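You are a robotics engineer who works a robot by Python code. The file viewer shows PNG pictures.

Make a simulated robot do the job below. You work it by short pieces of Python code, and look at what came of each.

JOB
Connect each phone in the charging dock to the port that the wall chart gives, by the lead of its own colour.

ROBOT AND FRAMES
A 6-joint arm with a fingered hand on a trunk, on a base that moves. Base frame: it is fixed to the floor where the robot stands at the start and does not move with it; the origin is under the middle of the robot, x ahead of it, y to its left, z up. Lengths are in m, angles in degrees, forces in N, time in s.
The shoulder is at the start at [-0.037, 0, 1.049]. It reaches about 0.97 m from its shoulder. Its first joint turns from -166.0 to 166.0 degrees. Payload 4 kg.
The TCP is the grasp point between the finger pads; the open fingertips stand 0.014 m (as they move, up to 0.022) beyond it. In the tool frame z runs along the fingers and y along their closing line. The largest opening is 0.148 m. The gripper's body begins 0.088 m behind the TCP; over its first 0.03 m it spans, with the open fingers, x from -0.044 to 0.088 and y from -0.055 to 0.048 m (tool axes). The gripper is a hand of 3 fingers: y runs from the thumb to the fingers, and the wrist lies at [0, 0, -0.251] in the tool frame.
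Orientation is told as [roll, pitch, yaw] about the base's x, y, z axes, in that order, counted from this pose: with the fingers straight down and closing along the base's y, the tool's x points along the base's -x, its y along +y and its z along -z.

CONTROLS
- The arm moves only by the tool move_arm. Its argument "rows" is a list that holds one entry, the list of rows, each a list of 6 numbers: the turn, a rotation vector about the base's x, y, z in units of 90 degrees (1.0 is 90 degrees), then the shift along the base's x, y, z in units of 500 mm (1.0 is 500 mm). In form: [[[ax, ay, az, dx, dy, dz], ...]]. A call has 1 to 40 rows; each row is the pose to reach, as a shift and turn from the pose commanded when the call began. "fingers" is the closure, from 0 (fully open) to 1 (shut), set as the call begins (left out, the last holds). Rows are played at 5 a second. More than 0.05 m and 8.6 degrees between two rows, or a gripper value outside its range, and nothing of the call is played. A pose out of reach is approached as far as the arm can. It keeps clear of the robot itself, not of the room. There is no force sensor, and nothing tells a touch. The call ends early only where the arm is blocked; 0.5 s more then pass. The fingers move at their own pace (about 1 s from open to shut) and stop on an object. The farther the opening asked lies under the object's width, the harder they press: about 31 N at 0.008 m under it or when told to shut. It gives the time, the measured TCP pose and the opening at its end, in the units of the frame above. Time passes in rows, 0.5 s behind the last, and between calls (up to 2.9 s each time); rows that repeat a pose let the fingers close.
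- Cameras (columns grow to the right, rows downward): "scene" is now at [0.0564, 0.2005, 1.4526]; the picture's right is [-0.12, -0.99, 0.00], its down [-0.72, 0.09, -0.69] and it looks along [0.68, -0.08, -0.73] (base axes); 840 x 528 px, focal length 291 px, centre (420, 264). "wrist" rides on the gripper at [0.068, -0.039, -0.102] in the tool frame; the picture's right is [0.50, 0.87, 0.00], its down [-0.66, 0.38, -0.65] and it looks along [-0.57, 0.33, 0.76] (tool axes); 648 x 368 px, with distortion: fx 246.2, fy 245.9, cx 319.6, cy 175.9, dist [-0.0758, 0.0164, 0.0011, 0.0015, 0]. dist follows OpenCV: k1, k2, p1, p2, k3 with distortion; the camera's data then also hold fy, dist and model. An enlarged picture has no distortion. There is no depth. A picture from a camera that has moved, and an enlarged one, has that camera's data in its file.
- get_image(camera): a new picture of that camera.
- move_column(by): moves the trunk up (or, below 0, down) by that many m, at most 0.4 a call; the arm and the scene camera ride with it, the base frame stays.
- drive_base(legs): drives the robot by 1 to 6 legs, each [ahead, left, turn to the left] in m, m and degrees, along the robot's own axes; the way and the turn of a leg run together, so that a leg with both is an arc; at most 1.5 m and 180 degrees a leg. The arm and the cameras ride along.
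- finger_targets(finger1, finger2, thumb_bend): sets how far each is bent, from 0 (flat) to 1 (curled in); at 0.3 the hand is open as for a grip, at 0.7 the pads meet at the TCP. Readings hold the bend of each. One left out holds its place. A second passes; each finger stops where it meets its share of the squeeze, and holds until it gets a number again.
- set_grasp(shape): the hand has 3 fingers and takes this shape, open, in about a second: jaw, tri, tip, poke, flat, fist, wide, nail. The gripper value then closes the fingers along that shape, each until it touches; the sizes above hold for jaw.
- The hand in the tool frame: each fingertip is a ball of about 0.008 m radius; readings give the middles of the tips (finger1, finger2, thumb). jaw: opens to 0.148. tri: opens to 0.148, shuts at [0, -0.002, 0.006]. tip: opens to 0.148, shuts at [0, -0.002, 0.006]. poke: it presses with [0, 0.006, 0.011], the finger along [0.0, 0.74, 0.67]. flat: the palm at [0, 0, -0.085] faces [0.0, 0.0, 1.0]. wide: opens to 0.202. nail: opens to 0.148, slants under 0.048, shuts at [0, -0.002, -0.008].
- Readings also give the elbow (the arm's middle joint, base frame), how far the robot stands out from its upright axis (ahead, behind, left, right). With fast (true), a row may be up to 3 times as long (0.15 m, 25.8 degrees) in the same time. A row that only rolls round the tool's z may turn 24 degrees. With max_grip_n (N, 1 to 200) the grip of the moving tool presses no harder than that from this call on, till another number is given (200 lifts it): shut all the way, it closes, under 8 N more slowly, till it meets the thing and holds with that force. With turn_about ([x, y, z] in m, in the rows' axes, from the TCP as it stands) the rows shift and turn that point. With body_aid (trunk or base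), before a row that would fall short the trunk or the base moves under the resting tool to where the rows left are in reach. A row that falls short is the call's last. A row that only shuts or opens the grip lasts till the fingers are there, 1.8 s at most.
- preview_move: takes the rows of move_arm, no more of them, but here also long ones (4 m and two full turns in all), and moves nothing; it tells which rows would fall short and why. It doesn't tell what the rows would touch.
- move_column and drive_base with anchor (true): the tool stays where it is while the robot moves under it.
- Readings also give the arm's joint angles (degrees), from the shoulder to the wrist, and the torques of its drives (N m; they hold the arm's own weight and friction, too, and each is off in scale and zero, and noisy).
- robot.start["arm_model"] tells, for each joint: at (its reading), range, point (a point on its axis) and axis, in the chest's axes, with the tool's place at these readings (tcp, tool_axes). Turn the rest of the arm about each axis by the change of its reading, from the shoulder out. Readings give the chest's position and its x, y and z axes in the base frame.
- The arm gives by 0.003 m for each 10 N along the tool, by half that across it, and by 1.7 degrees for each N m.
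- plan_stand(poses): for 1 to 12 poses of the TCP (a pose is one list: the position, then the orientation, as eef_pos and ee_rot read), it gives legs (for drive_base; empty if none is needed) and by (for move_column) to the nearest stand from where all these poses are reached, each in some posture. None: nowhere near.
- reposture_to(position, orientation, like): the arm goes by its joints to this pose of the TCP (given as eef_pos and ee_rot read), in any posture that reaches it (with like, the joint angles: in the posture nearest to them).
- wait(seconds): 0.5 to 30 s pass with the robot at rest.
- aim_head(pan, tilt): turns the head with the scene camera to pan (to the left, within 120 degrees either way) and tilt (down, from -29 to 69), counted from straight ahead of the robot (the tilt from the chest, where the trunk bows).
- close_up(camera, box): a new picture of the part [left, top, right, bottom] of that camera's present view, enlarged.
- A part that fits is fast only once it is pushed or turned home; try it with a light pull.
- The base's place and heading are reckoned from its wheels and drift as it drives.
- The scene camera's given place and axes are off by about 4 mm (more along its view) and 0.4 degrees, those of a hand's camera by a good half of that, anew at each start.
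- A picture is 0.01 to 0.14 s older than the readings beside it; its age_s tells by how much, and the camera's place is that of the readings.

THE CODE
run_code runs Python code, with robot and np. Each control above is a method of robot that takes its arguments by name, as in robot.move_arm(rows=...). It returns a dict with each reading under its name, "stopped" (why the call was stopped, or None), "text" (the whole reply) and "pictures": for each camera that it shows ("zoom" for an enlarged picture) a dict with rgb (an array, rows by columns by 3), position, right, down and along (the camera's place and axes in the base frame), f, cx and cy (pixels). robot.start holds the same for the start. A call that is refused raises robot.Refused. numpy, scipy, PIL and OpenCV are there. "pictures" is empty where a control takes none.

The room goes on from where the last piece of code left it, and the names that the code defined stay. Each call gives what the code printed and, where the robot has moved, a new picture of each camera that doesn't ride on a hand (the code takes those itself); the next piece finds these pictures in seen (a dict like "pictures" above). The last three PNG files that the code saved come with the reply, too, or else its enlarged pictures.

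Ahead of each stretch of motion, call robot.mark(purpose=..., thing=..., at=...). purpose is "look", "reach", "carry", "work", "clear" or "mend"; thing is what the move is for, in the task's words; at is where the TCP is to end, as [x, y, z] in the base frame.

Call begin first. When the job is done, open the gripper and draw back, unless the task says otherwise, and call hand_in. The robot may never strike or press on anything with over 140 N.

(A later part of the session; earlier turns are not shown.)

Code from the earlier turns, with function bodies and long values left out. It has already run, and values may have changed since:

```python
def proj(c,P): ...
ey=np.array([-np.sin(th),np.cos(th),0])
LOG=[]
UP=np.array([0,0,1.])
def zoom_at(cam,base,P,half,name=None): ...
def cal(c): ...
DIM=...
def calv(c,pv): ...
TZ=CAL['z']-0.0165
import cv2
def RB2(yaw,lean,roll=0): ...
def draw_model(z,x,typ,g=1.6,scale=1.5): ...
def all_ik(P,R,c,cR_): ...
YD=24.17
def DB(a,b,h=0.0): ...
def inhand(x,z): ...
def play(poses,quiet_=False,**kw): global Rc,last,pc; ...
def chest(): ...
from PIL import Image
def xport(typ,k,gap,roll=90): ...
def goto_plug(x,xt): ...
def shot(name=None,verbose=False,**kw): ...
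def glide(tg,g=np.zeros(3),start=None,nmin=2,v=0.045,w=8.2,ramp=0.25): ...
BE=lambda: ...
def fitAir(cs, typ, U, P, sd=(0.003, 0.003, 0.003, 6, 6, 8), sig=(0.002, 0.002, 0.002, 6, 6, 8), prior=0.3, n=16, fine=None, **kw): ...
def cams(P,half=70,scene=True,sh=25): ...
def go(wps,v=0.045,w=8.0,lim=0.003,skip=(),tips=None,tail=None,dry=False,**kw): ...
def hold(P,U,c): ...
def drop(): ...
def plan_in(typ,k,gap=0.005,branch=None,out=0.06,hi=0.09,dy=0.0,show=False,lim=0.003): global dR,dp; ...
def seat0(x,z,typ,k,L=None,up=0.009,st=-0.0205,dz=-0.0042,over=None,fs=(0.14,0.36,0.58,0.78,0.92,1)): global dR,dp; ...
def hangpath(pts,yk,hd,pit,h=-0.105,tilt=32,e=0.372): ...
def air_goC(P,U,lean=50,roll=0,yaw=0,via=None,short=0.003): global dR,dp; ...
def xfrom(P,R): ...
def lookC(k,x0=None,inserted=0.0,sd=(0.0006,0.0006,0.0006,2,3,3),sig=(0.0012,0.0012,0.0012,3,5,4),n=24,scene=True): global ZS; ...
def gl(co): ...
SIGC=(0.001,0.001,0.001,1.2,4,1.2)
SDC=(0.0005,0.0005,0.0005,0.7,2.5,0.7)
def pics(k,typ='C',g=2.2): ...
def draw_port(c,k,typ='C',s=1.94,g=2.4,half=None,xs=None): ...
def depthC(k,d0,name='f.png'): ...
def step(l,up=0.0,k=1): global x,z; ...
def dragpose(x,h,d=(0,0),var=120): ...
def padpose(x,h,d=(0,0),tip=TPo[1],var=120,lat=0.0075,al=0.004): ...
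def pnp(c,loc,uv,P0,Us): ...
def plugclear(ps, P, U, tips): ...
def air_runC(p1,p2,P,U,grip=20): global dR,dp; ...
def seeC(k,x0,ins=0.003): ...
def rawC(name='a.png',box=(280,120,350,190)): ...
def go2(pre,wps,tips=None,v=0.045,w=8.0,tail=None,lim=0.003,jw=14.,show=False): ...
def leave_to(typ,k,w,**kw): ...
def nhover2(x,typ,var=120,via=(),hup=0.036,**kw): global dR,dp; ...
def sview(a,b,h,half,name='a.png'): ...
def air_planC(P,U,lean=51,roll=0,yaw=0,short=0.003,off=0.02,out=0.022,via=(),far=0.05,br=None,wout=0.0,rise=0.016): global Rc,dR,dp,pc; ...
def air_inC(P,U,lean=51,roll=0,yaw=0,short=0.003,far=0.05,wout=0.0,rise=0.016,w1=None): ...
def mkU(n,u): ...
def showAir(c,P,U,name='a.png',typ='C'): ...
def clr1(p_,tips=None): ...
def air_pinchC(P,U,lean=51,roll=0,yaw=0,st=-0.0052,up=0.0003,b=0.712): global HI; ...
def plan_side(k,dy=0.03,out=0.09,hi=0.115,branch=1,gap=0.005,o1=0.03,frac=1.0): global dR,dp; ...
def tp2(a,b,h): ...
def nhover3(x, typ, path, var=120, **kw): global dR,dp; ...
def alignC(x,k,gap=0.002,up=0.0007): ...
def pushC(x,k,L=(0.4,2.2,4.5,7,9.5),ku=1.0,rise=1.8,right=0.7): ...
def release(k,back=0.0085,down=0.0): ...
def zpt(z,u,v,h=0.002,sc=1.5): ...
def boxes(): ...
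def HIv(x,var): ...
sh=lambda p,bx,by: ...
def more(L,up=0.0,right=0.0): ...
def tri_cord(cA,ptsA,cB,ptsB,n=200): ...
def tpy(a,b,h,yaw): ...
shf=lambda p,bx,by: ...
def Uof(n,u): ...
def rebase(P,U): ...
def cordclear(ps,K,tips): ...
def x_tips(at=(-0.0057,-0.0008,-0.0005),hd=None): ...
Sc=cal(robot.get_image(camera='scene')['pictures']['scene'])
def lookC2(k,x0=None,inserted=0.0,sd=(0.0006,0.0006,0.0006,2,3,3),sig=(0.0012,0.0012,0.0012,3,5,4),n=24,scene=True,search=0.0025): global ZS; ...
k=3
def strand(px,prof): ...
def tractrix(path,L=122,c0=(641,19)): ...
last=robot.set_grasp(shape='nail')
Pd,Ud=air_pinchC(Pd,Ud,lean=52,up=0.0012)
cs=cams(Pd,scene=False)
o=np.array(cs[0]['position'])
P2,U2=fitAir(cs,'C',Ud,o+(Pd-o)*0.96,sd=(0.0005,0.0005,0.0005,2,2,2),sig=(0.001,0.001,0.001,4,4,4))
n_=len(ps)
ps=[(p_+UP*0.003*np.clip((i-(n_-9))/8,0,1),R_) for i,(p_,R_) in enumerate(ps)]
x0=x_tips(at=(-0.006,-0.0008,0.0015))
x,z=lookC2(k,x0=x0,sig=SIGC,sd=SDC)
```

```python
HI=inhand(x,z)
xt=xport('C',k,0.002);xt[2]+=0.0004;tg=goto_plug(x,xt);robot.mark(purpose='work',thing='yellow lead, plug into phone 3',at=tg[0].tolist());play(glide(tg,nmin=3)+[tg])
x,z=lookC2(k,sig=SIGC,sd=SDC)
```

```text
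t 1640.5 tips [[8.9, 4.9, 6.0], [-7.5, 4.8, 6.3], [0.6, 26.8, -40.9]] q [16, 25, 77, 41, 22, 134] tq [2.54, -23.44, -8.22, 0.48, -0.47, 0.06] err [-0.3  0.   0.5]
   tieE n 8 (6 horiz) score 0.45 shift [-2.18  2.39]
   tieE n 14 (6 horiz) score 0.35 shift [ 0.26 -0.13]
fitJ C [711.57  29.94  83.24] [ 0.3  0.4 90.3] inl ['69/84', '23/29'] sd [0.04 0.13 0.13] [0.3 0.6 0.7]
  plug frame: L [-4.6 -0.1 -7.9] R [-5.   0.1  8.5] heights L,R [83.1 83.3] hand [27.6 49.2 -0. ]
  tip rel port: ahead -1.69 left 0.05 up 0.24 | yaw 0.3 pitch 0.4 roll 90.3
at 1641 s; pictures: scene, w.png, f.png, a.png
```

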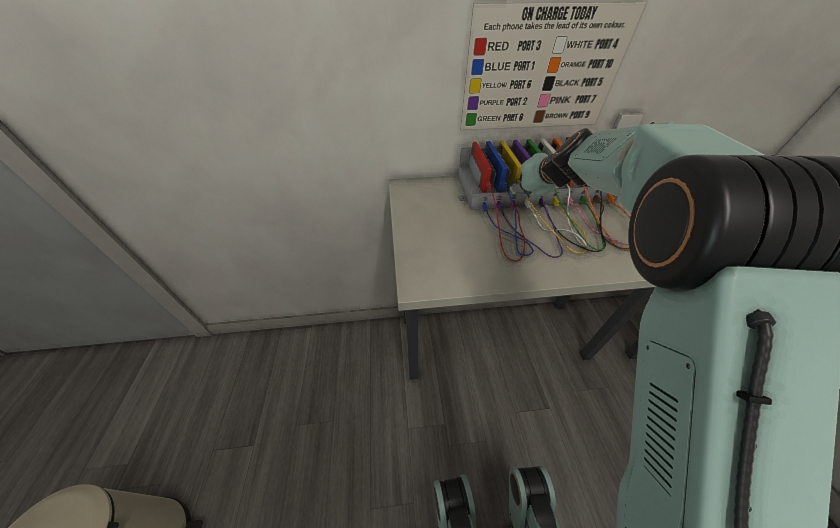

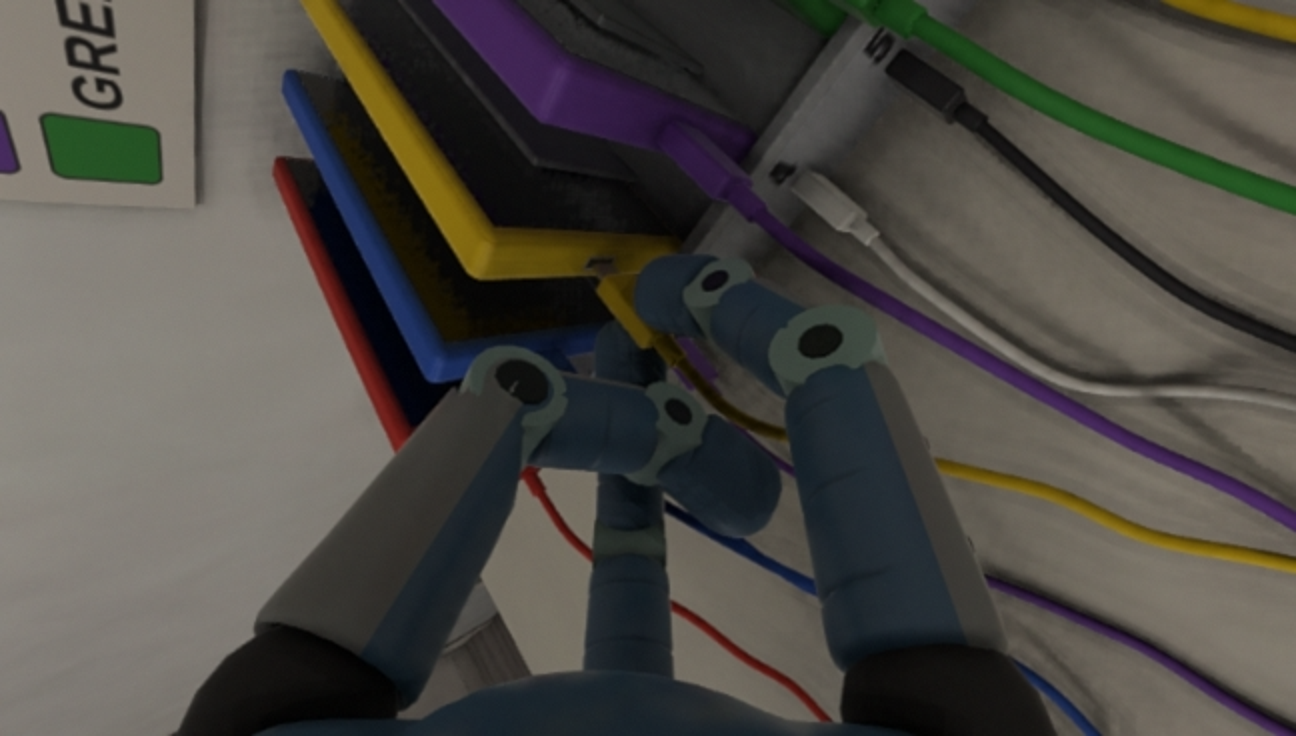

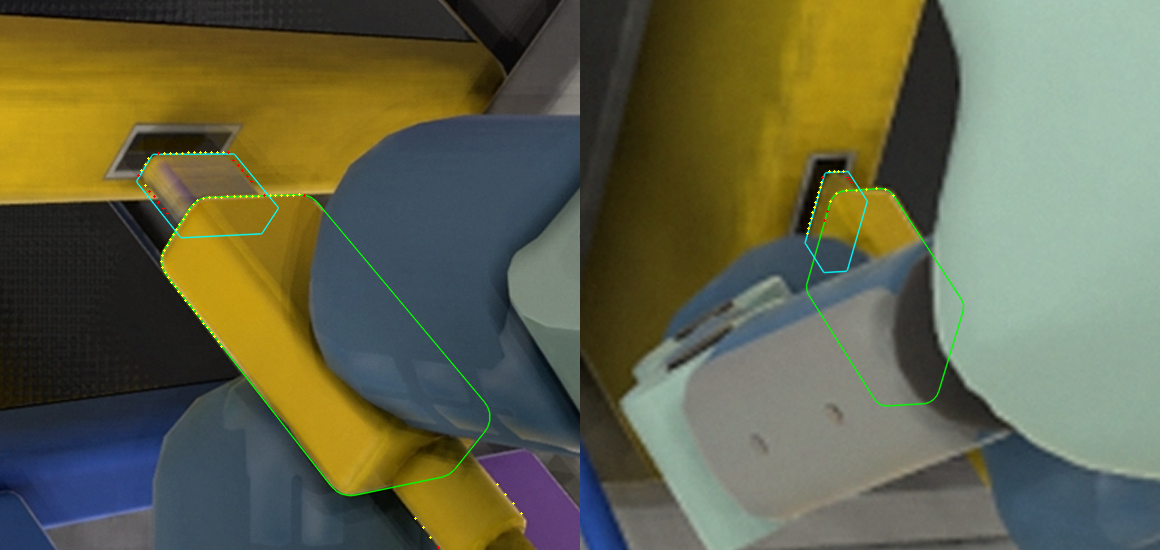

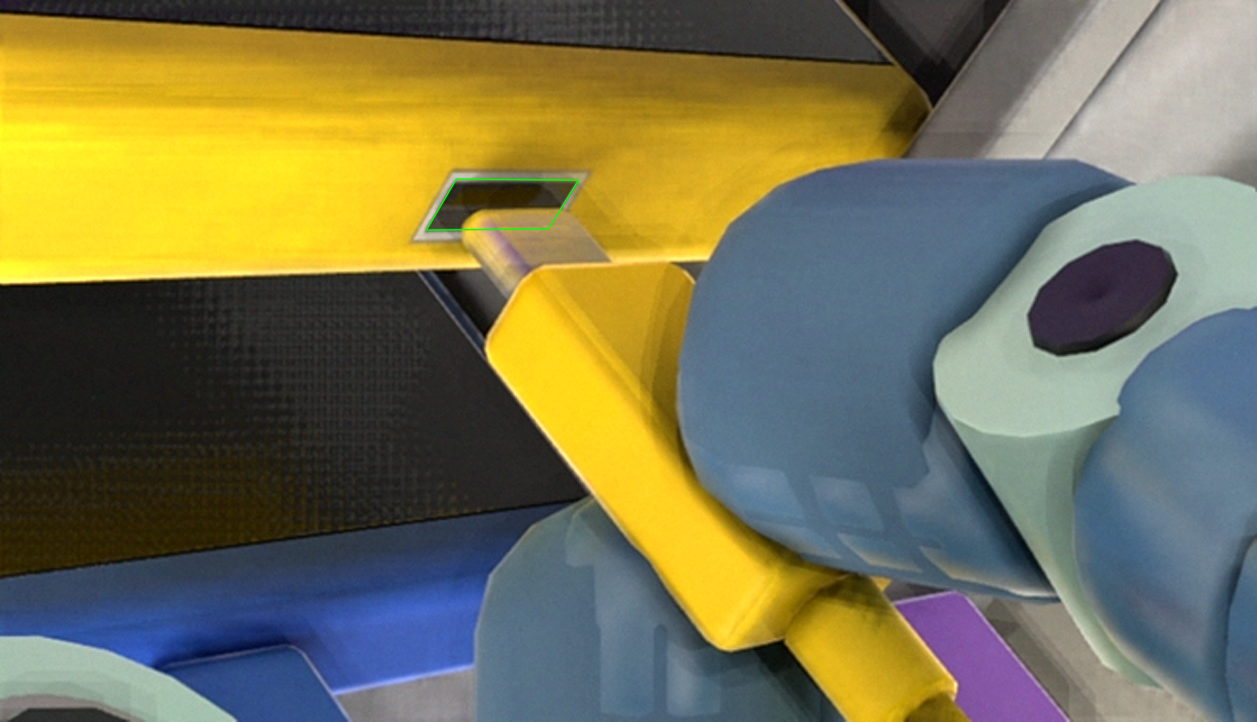

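```python
pushC(x,k,ku=1.0)
try: x,z=lookC2(k,x0=xport('C',k,-0.002)+np.r_[np.array(calv(*shot(verbose=False))['position'])*0,0,0,0]-np.r_[ey*0.002-UP*0.002,0,0,0],sig=(0.003,0.001,0.001,3,4,3),sd=(0.001,0.0005,0.0005,1,2,1),inserted=0.002,search=0.003)
except Exception as e: print(e)
rawC('b.png',box=(285,120,335,170));
```

```text
tip rel port: ahead -1.69 left 0.05 up 0.24 | yaw 0.3 pitch 0.4 roll 90.3
t 1642.0 tips [[8.9, 7.3, 7.5], [-7.8, 8.5, 7.4], [0.3, 27.7, -43.3]] q [16, 26, 74, 38, 23, 137] tq [1.01, -23.53, -10.14, 0.74, -1.26, 0.07] err [-3.4 -1.8  0.8]
   tieE: too few edges
   tieE n 8 (3 horiz) score 0.26 shift [0.19 0.44]
fitJ C [715.49  27.36  85.25] [ 0.8  0.5 90.3] inl ['57/60'] sd [0.18 0.54 0.59] [0.6 1.  0.9]
  plug frame: L [-4.6 -0.2 -7.2] R [-4.   0.7  9.5] heights L,R [85.  85.8] hand [27.7 48.9 -0. ]
  tip rel port: ahead 2.22 left -2.38 up 2.28 | yaw 0.8 pitch 0.5 roll 90.3
at 1642 s; pictures: scene, f.png, a.png, b.png
```

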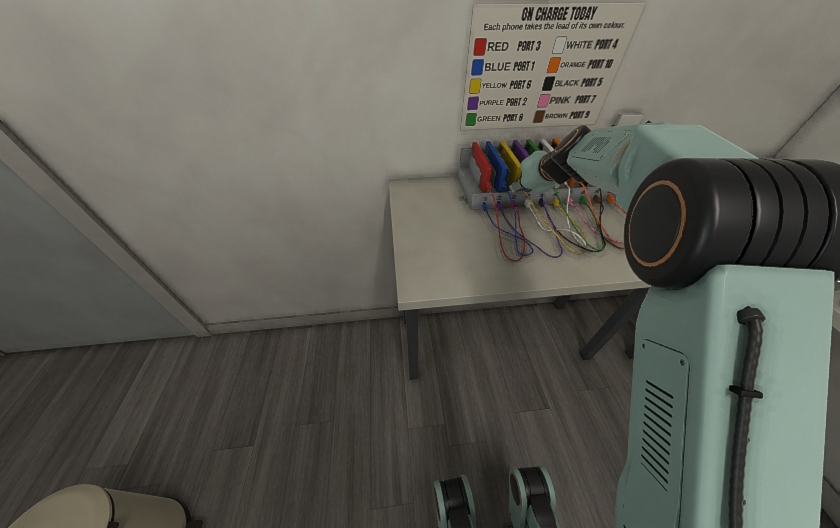

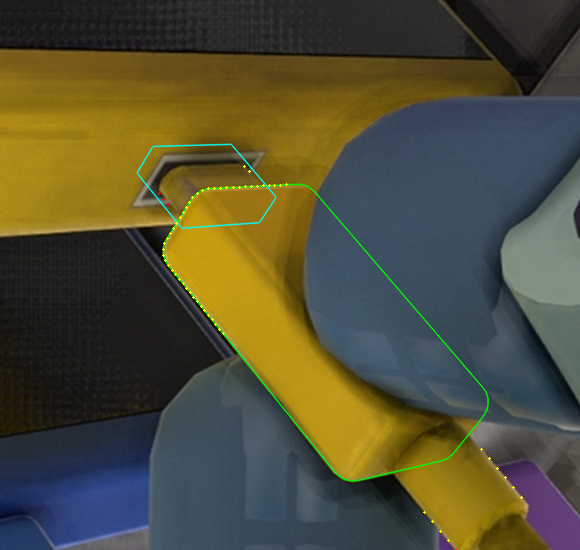

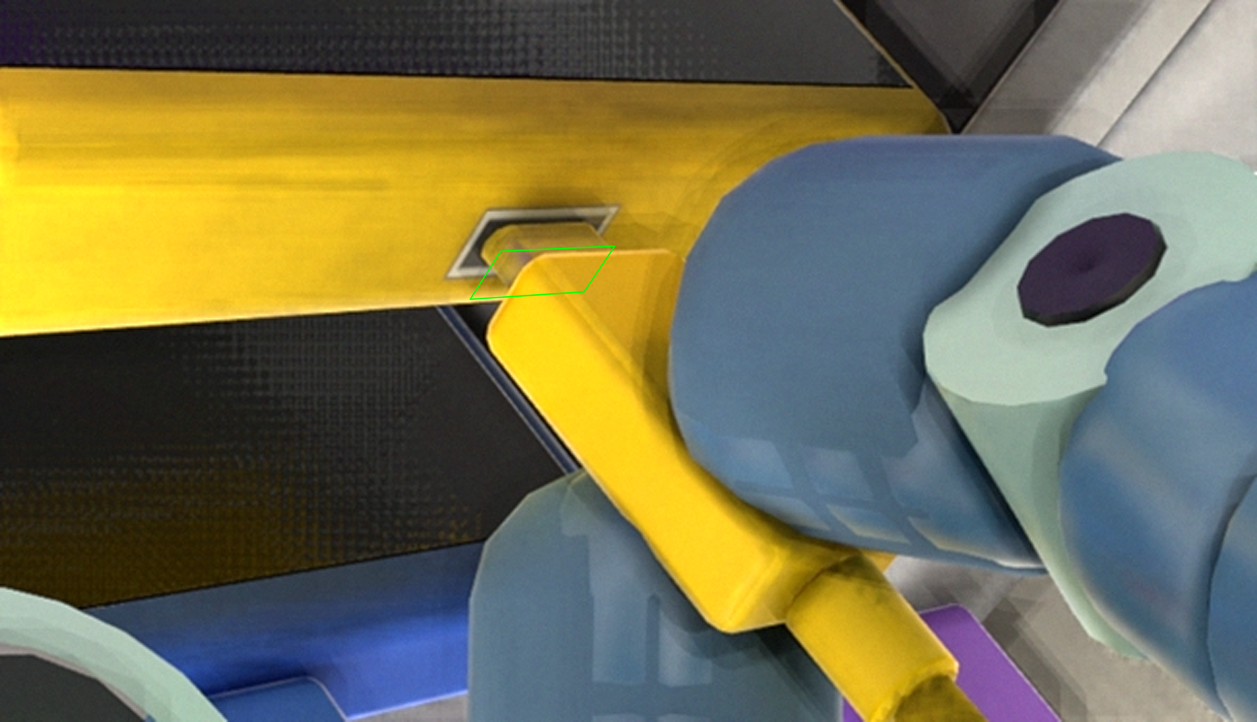

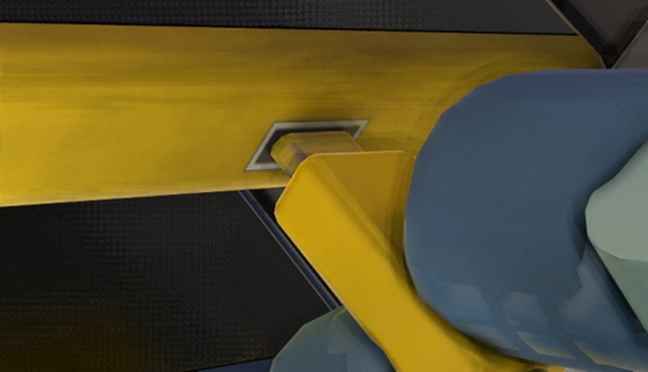

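```python
more(4.5,up=0.5); rawC(box=(285,120,335,170));
```

```text
t 1642.9 tips [[9.2, 9.3, 7.4], [-7.5, 9.1, 7.1], [0.5, 27.4, -39.8]] q [16, 26, 73, 37, 23, 138] tq [0.78, -22.89, -10.78, 0.89, -1.35, 0.07] err [-2.8 -1.7  1. ]
at 1643 s; pictures: scene, a.png
```

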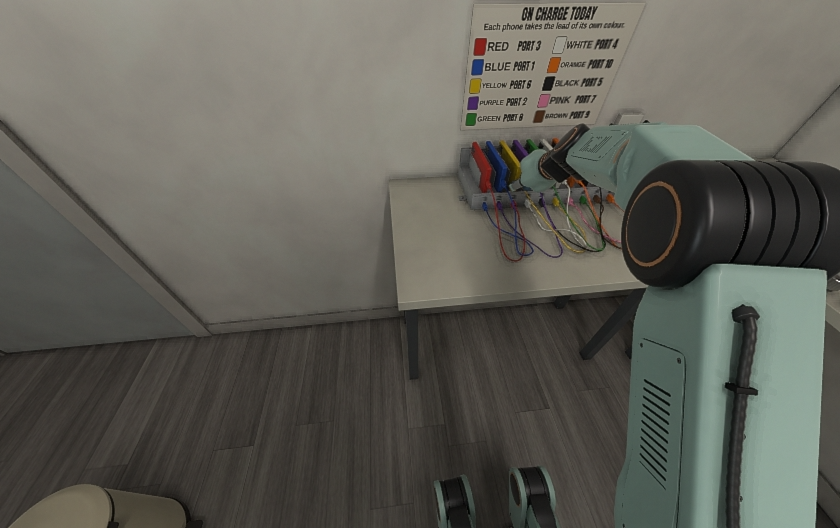

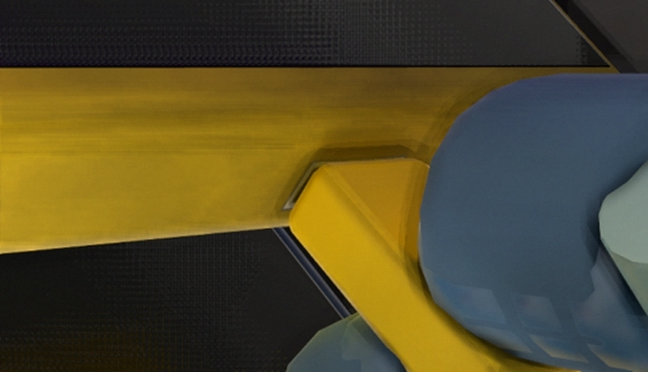

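```python
more(3.0,up=0.4); rawC(box=(290,125,335,170));
```

```text
t 1643.7 tips [[9.2, 9.3, 7.4], [-7.4, 10.2, 7.2], [0.5, 27.4, -39.8]] q [16, 27, 72, 36, 24, 139] tq [0.72, -23.2, -12.2, 0.92, -1.69, 0.15] err [-4.9 -1.6  1.2]
at 1644 s; pictures: scene, a.png
```

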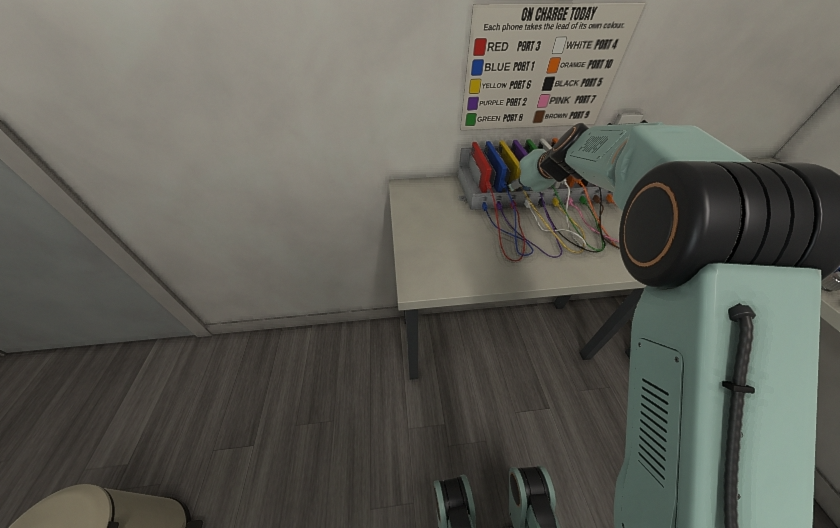

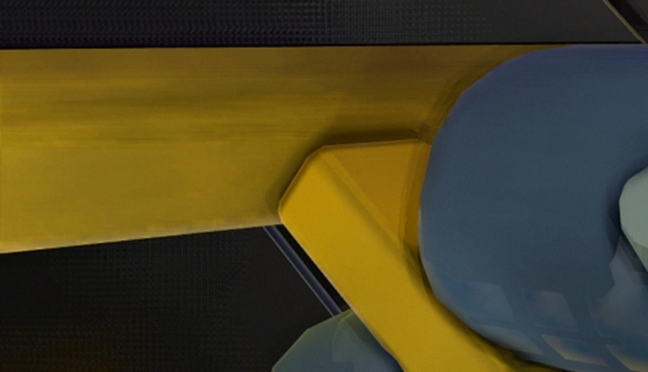

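```python
release(k,back=0.009,down=0.003)
W,pv=shot(verbose=False);Image.fromarray(np.clip(W['rgb']*1.4,0,255).astype(np.uint8)).resize((1296,736),Image.BICUBIC).save('w.png')
z2=sview(0.62,-0.05,0.02,62,'c.png')
```

```text
t 1644.4 tips [[8.4, 5.8, 7.0], [-9.0, 5.7, 5.9], [0.5, 27.4, -39.8]] q [16, 26, 75, 39, 22, 136] tq [2.66, -22.05, -7.49, 0.25, -0.26, 0.04] err [0.6 0.3 1.6]
t 1645.6 bend [0.65, 0.65, 1.0] tips [[14.7, 8.9, 6.6], [-15.7, 8.8, 6.1], [-0.1, 29.8, -38.1]]
at 1646 s; pictures: scene, b.png, w.png, c.png
```

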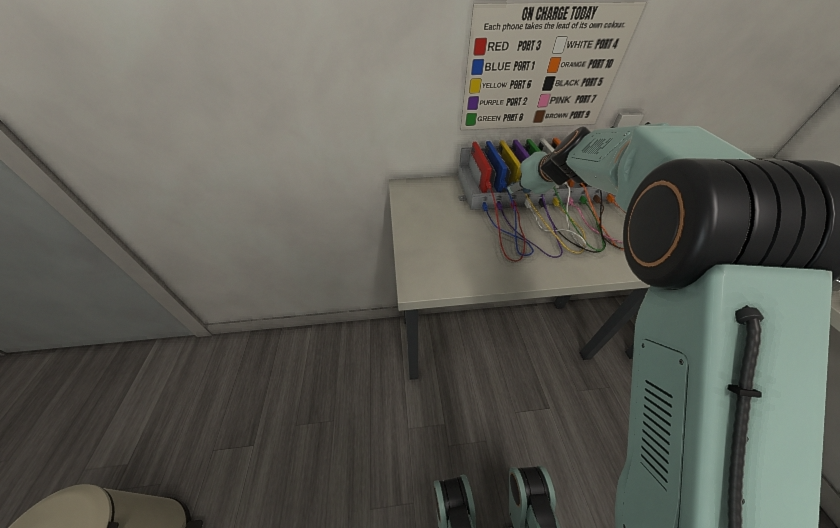

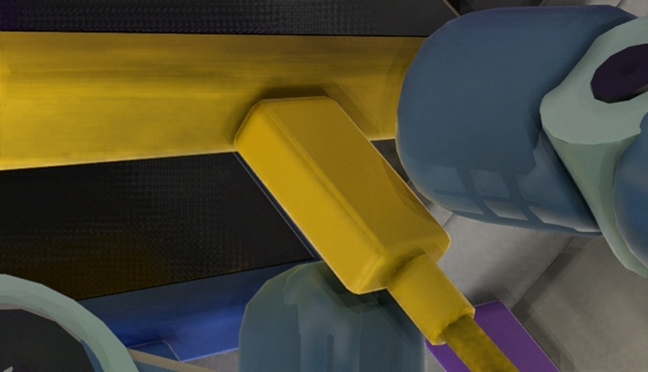

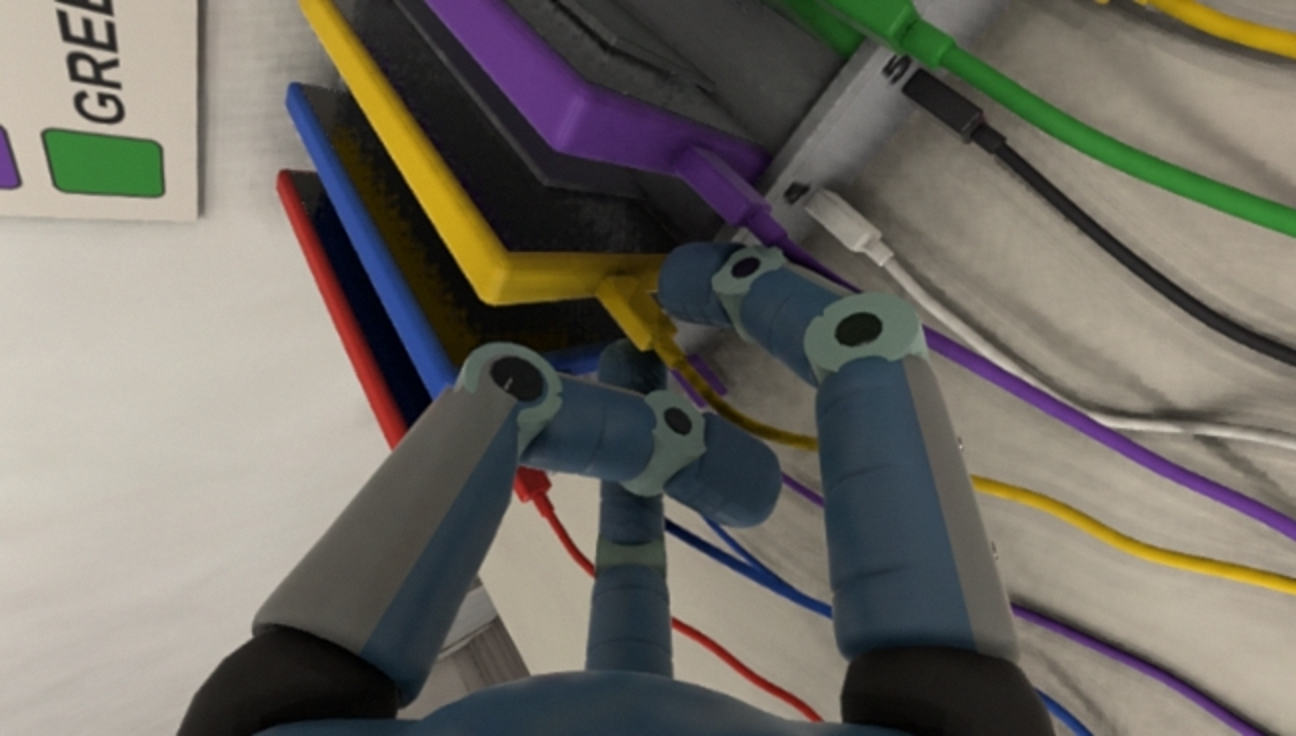

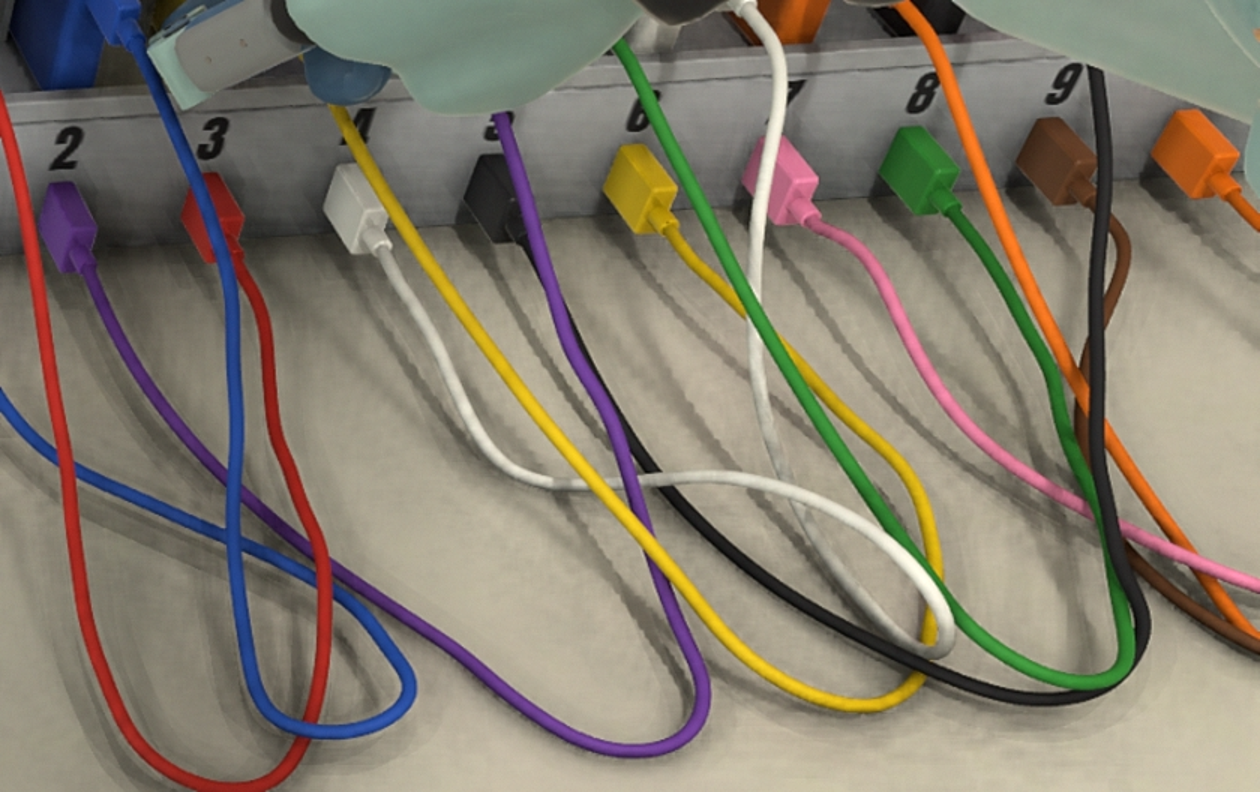

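```python
R1=RB2(YD,42,0);R2=RB2(YD-18,25,0)
a=(DB(0.615,0.015,0.19),R1);b=(DB(0.40,-0.12,0.21),R2)
ps=leave_to('C',3,[a],lim=0.0015)
print(len(ps),[np.round(BE()@(p-[0,0,TZ])*1e3).astype(int).tolist() for p,R in ps])
print([np.round(q) for q in all_ik(b[0],b[1],*chest())])
robot.mark(purpose='clear',thing='hand away from the dock',at=b[0].tolist())
play(ps)
W,pv=shot(verbose=False);Wc=calv(W,pv);Image.fromarray(np.clip(W['rgb']*1.4,0,255).astype(np.uint8)).resize((1296,736),Image.BICUBIC).save('w.png')
```

```text
rows 4 way [[17, 21, 80, 41, 23, 134], [21, 10, 81, 28, 38, 145]] J2min 10 J3 80 81 |J5|min 23
clearance {'C3': (5.2, 'F2tip', 0), 'C3r': (4.8, 'F2tip', 0), 'C2r': (9.7, 'F2m', 0), 'C4r': (6.3, 'F1m', 0)}
7 [[704, 27, 95], [696, 27, 101], [686, 27, 117], [675, 25, 129], [651, 21, 154], [627, 17, 178], [615, 15, 190]]
[array([ 45.,  -2.,  91.,  23.,  59., 148.]), array([  45.,   -2.,   92., -157.,  -59.,  -32.])]
t 1647.4 tips [[14.7, 8.9, 6.3], [-15.7, 8.8, 6.1], [-0.1, 29.8, -38.1]] q [21, 10, 81, 28, 39, 146] tq [2.02, -18.08, -8.34, 0.33, -0.39, 0.14] err [0.5 0.8 0.6]
at 1647 s; pictures: scene, w.png
```

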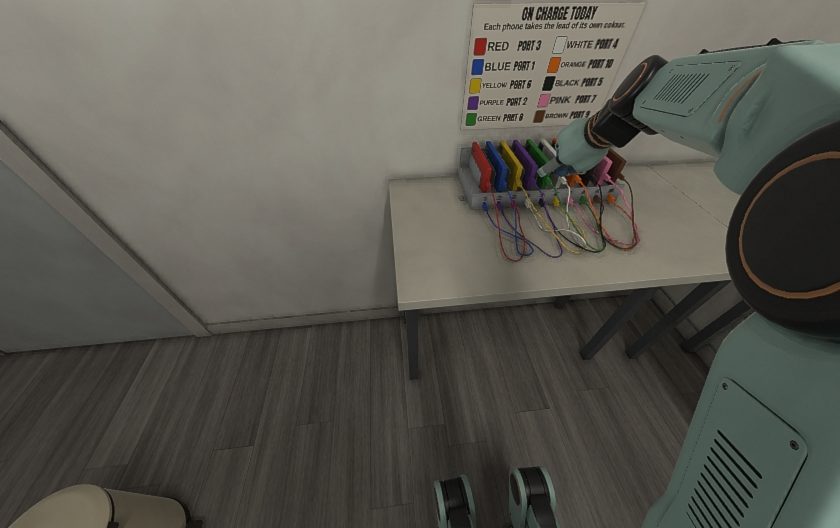

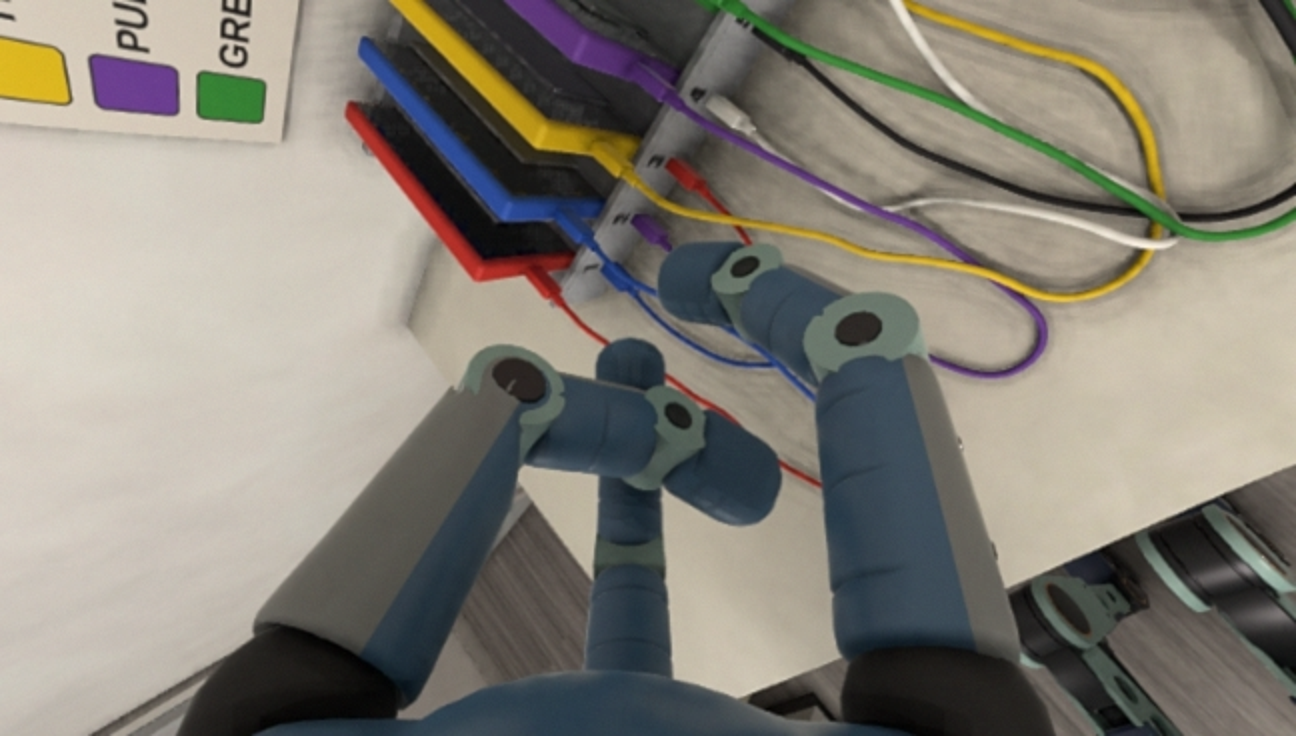

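```python
ps=go([b],dry=True);play(ps,fingers=0.0)
def rawS(box,name,g=1.45):
    z_=robot.close_up(camera='scene',box=list(box))['pictures']['zoom'];im=np.clip(z_['rgb']*g,0,255).astype(np.uint8);Image.fromarray(im).resize((1260,792),Image.BICUBIC).save(name);return z_
za=rawS((455,135,651,258),'a.png');zb=rawS((470,165,560,222),'b.png');zc=rawS((548,162,638,219),'c.png')
print(last['opening'],last['bend'])
```

```text
rows 8 way [[21, 10, 81, 28, 38, 145], [45, -2, 91, 23, 59, 148]] J2min -2 J3 81 91 |J5|min 38
clearance all > 12 mm
t 1649.5 tips [[70.9, 41.2, 5.3], [-71.3, 41.0, 5.5], [-0.6, -81.7, 5.9]] q [45, -2, 91, 23, 59, 148] tq [2.4, -13.39, -7.91, 0.29, -0.26, 0.08] err [-1.1 -2.   0.9]
0.1461 [0.3, 0.3, 0.31]
at 1649 s; pictures: scene, a.png, b.png, c.png
```

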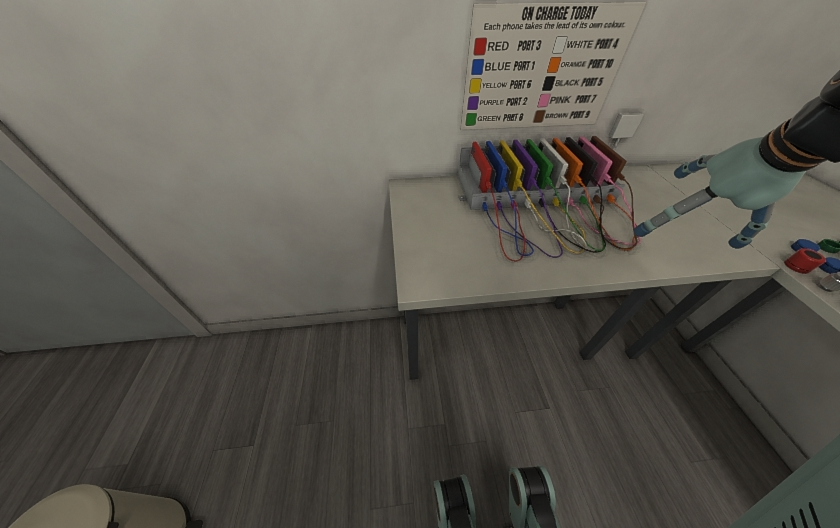

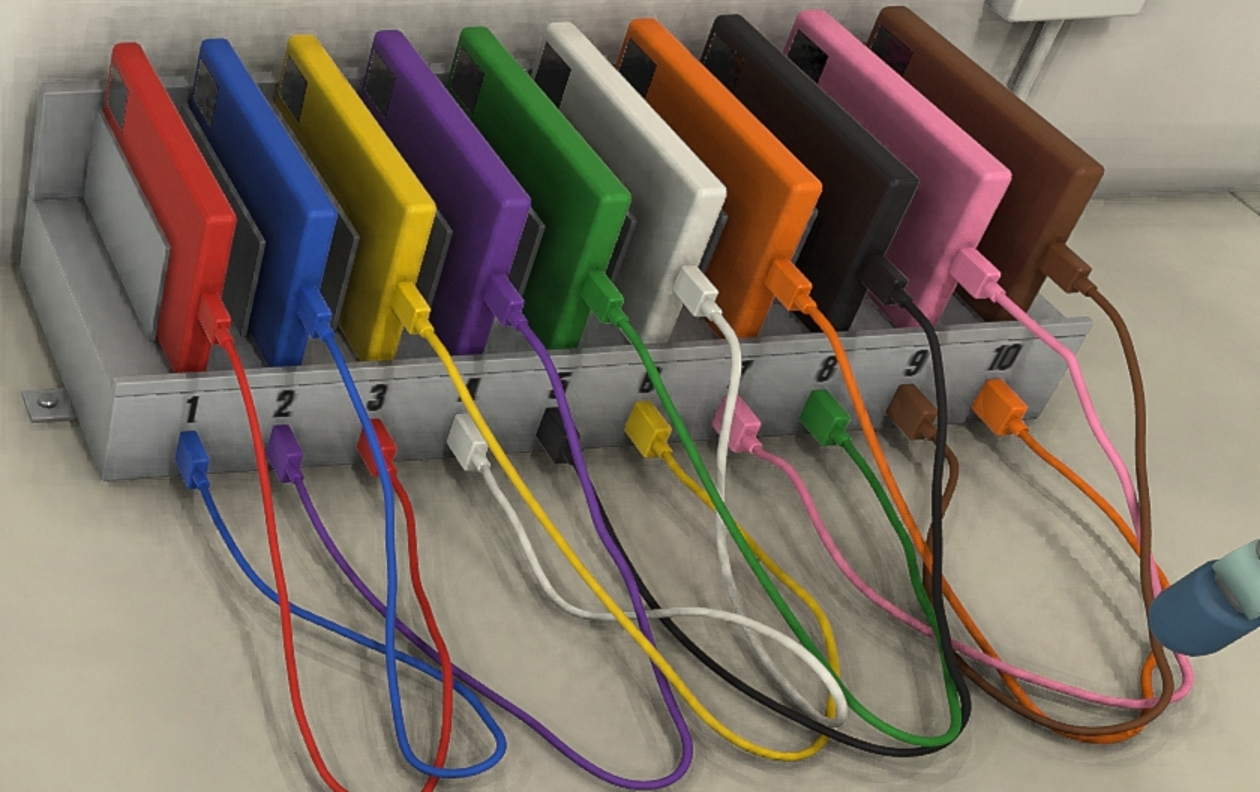

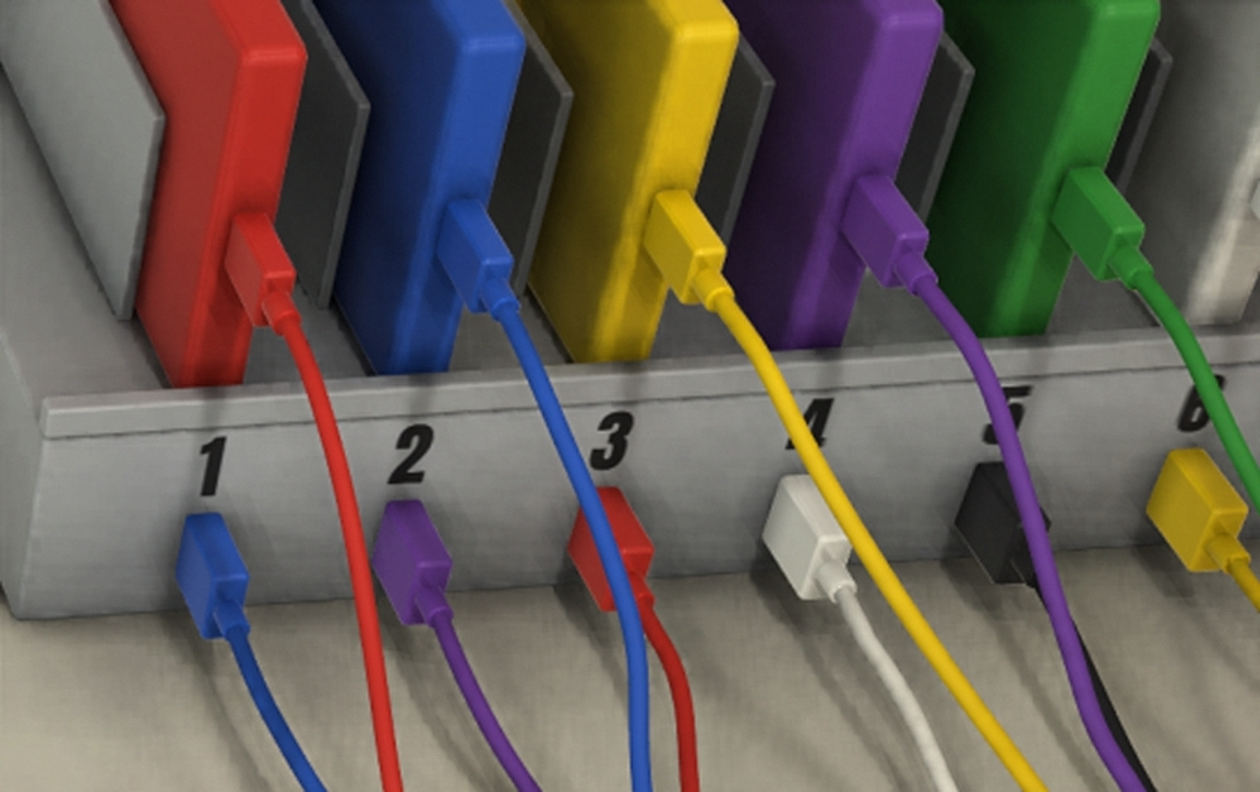

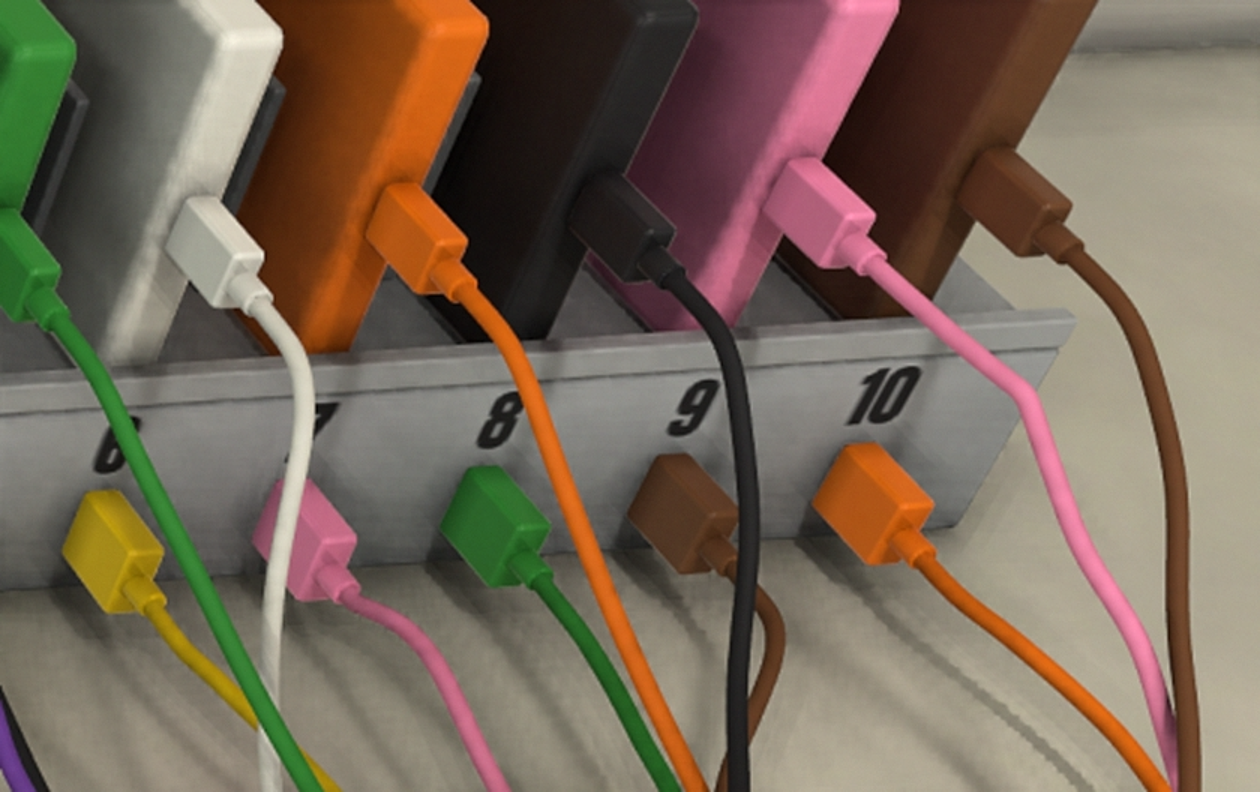

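```python
rawS((452,0,660,131),'a.png',1.3)
cols=['red','blue','yellow','purple','green','white','orange','black','pink','brown'];port=dict(red=3,blue=1,yellow=6,purple=2,green=8,white=4,orange=10,black=5,pink=7,brown=9)
tiles=[]
for typ in'CA':
    row=[]
    for kk in range(1,11):
        xh=xport(typ,kk,-DIM[typ]['ml']);Sc=cal(robot.get_image(camera='scene')['pictures']['scene']) if kk==1 else Sc
        c=cal(zoom_at('scene',Sc,xh[:3],18));im=draw_model(c,xh,typ,1.7);s=im.shape[1]/c['rgb'].shape[1]
        u,v=(proj(c,xh[:3])*s).astype(int).ravel();r=int(125*s);t=im[max(v-r,0):v+r,max(u-r,0):u+r];row.append(cv2.resize(t,(300,300),interpolation=cv2.INTER_AREA))
    Image.fromarray(np.vstack([np.hstack(row[:5]),np.hstack(row[5:])])).save('b.png' if typ=='C' else 'c.png')
```

```text
at 1649 s; pictures: a.png, b.png, c.png
```

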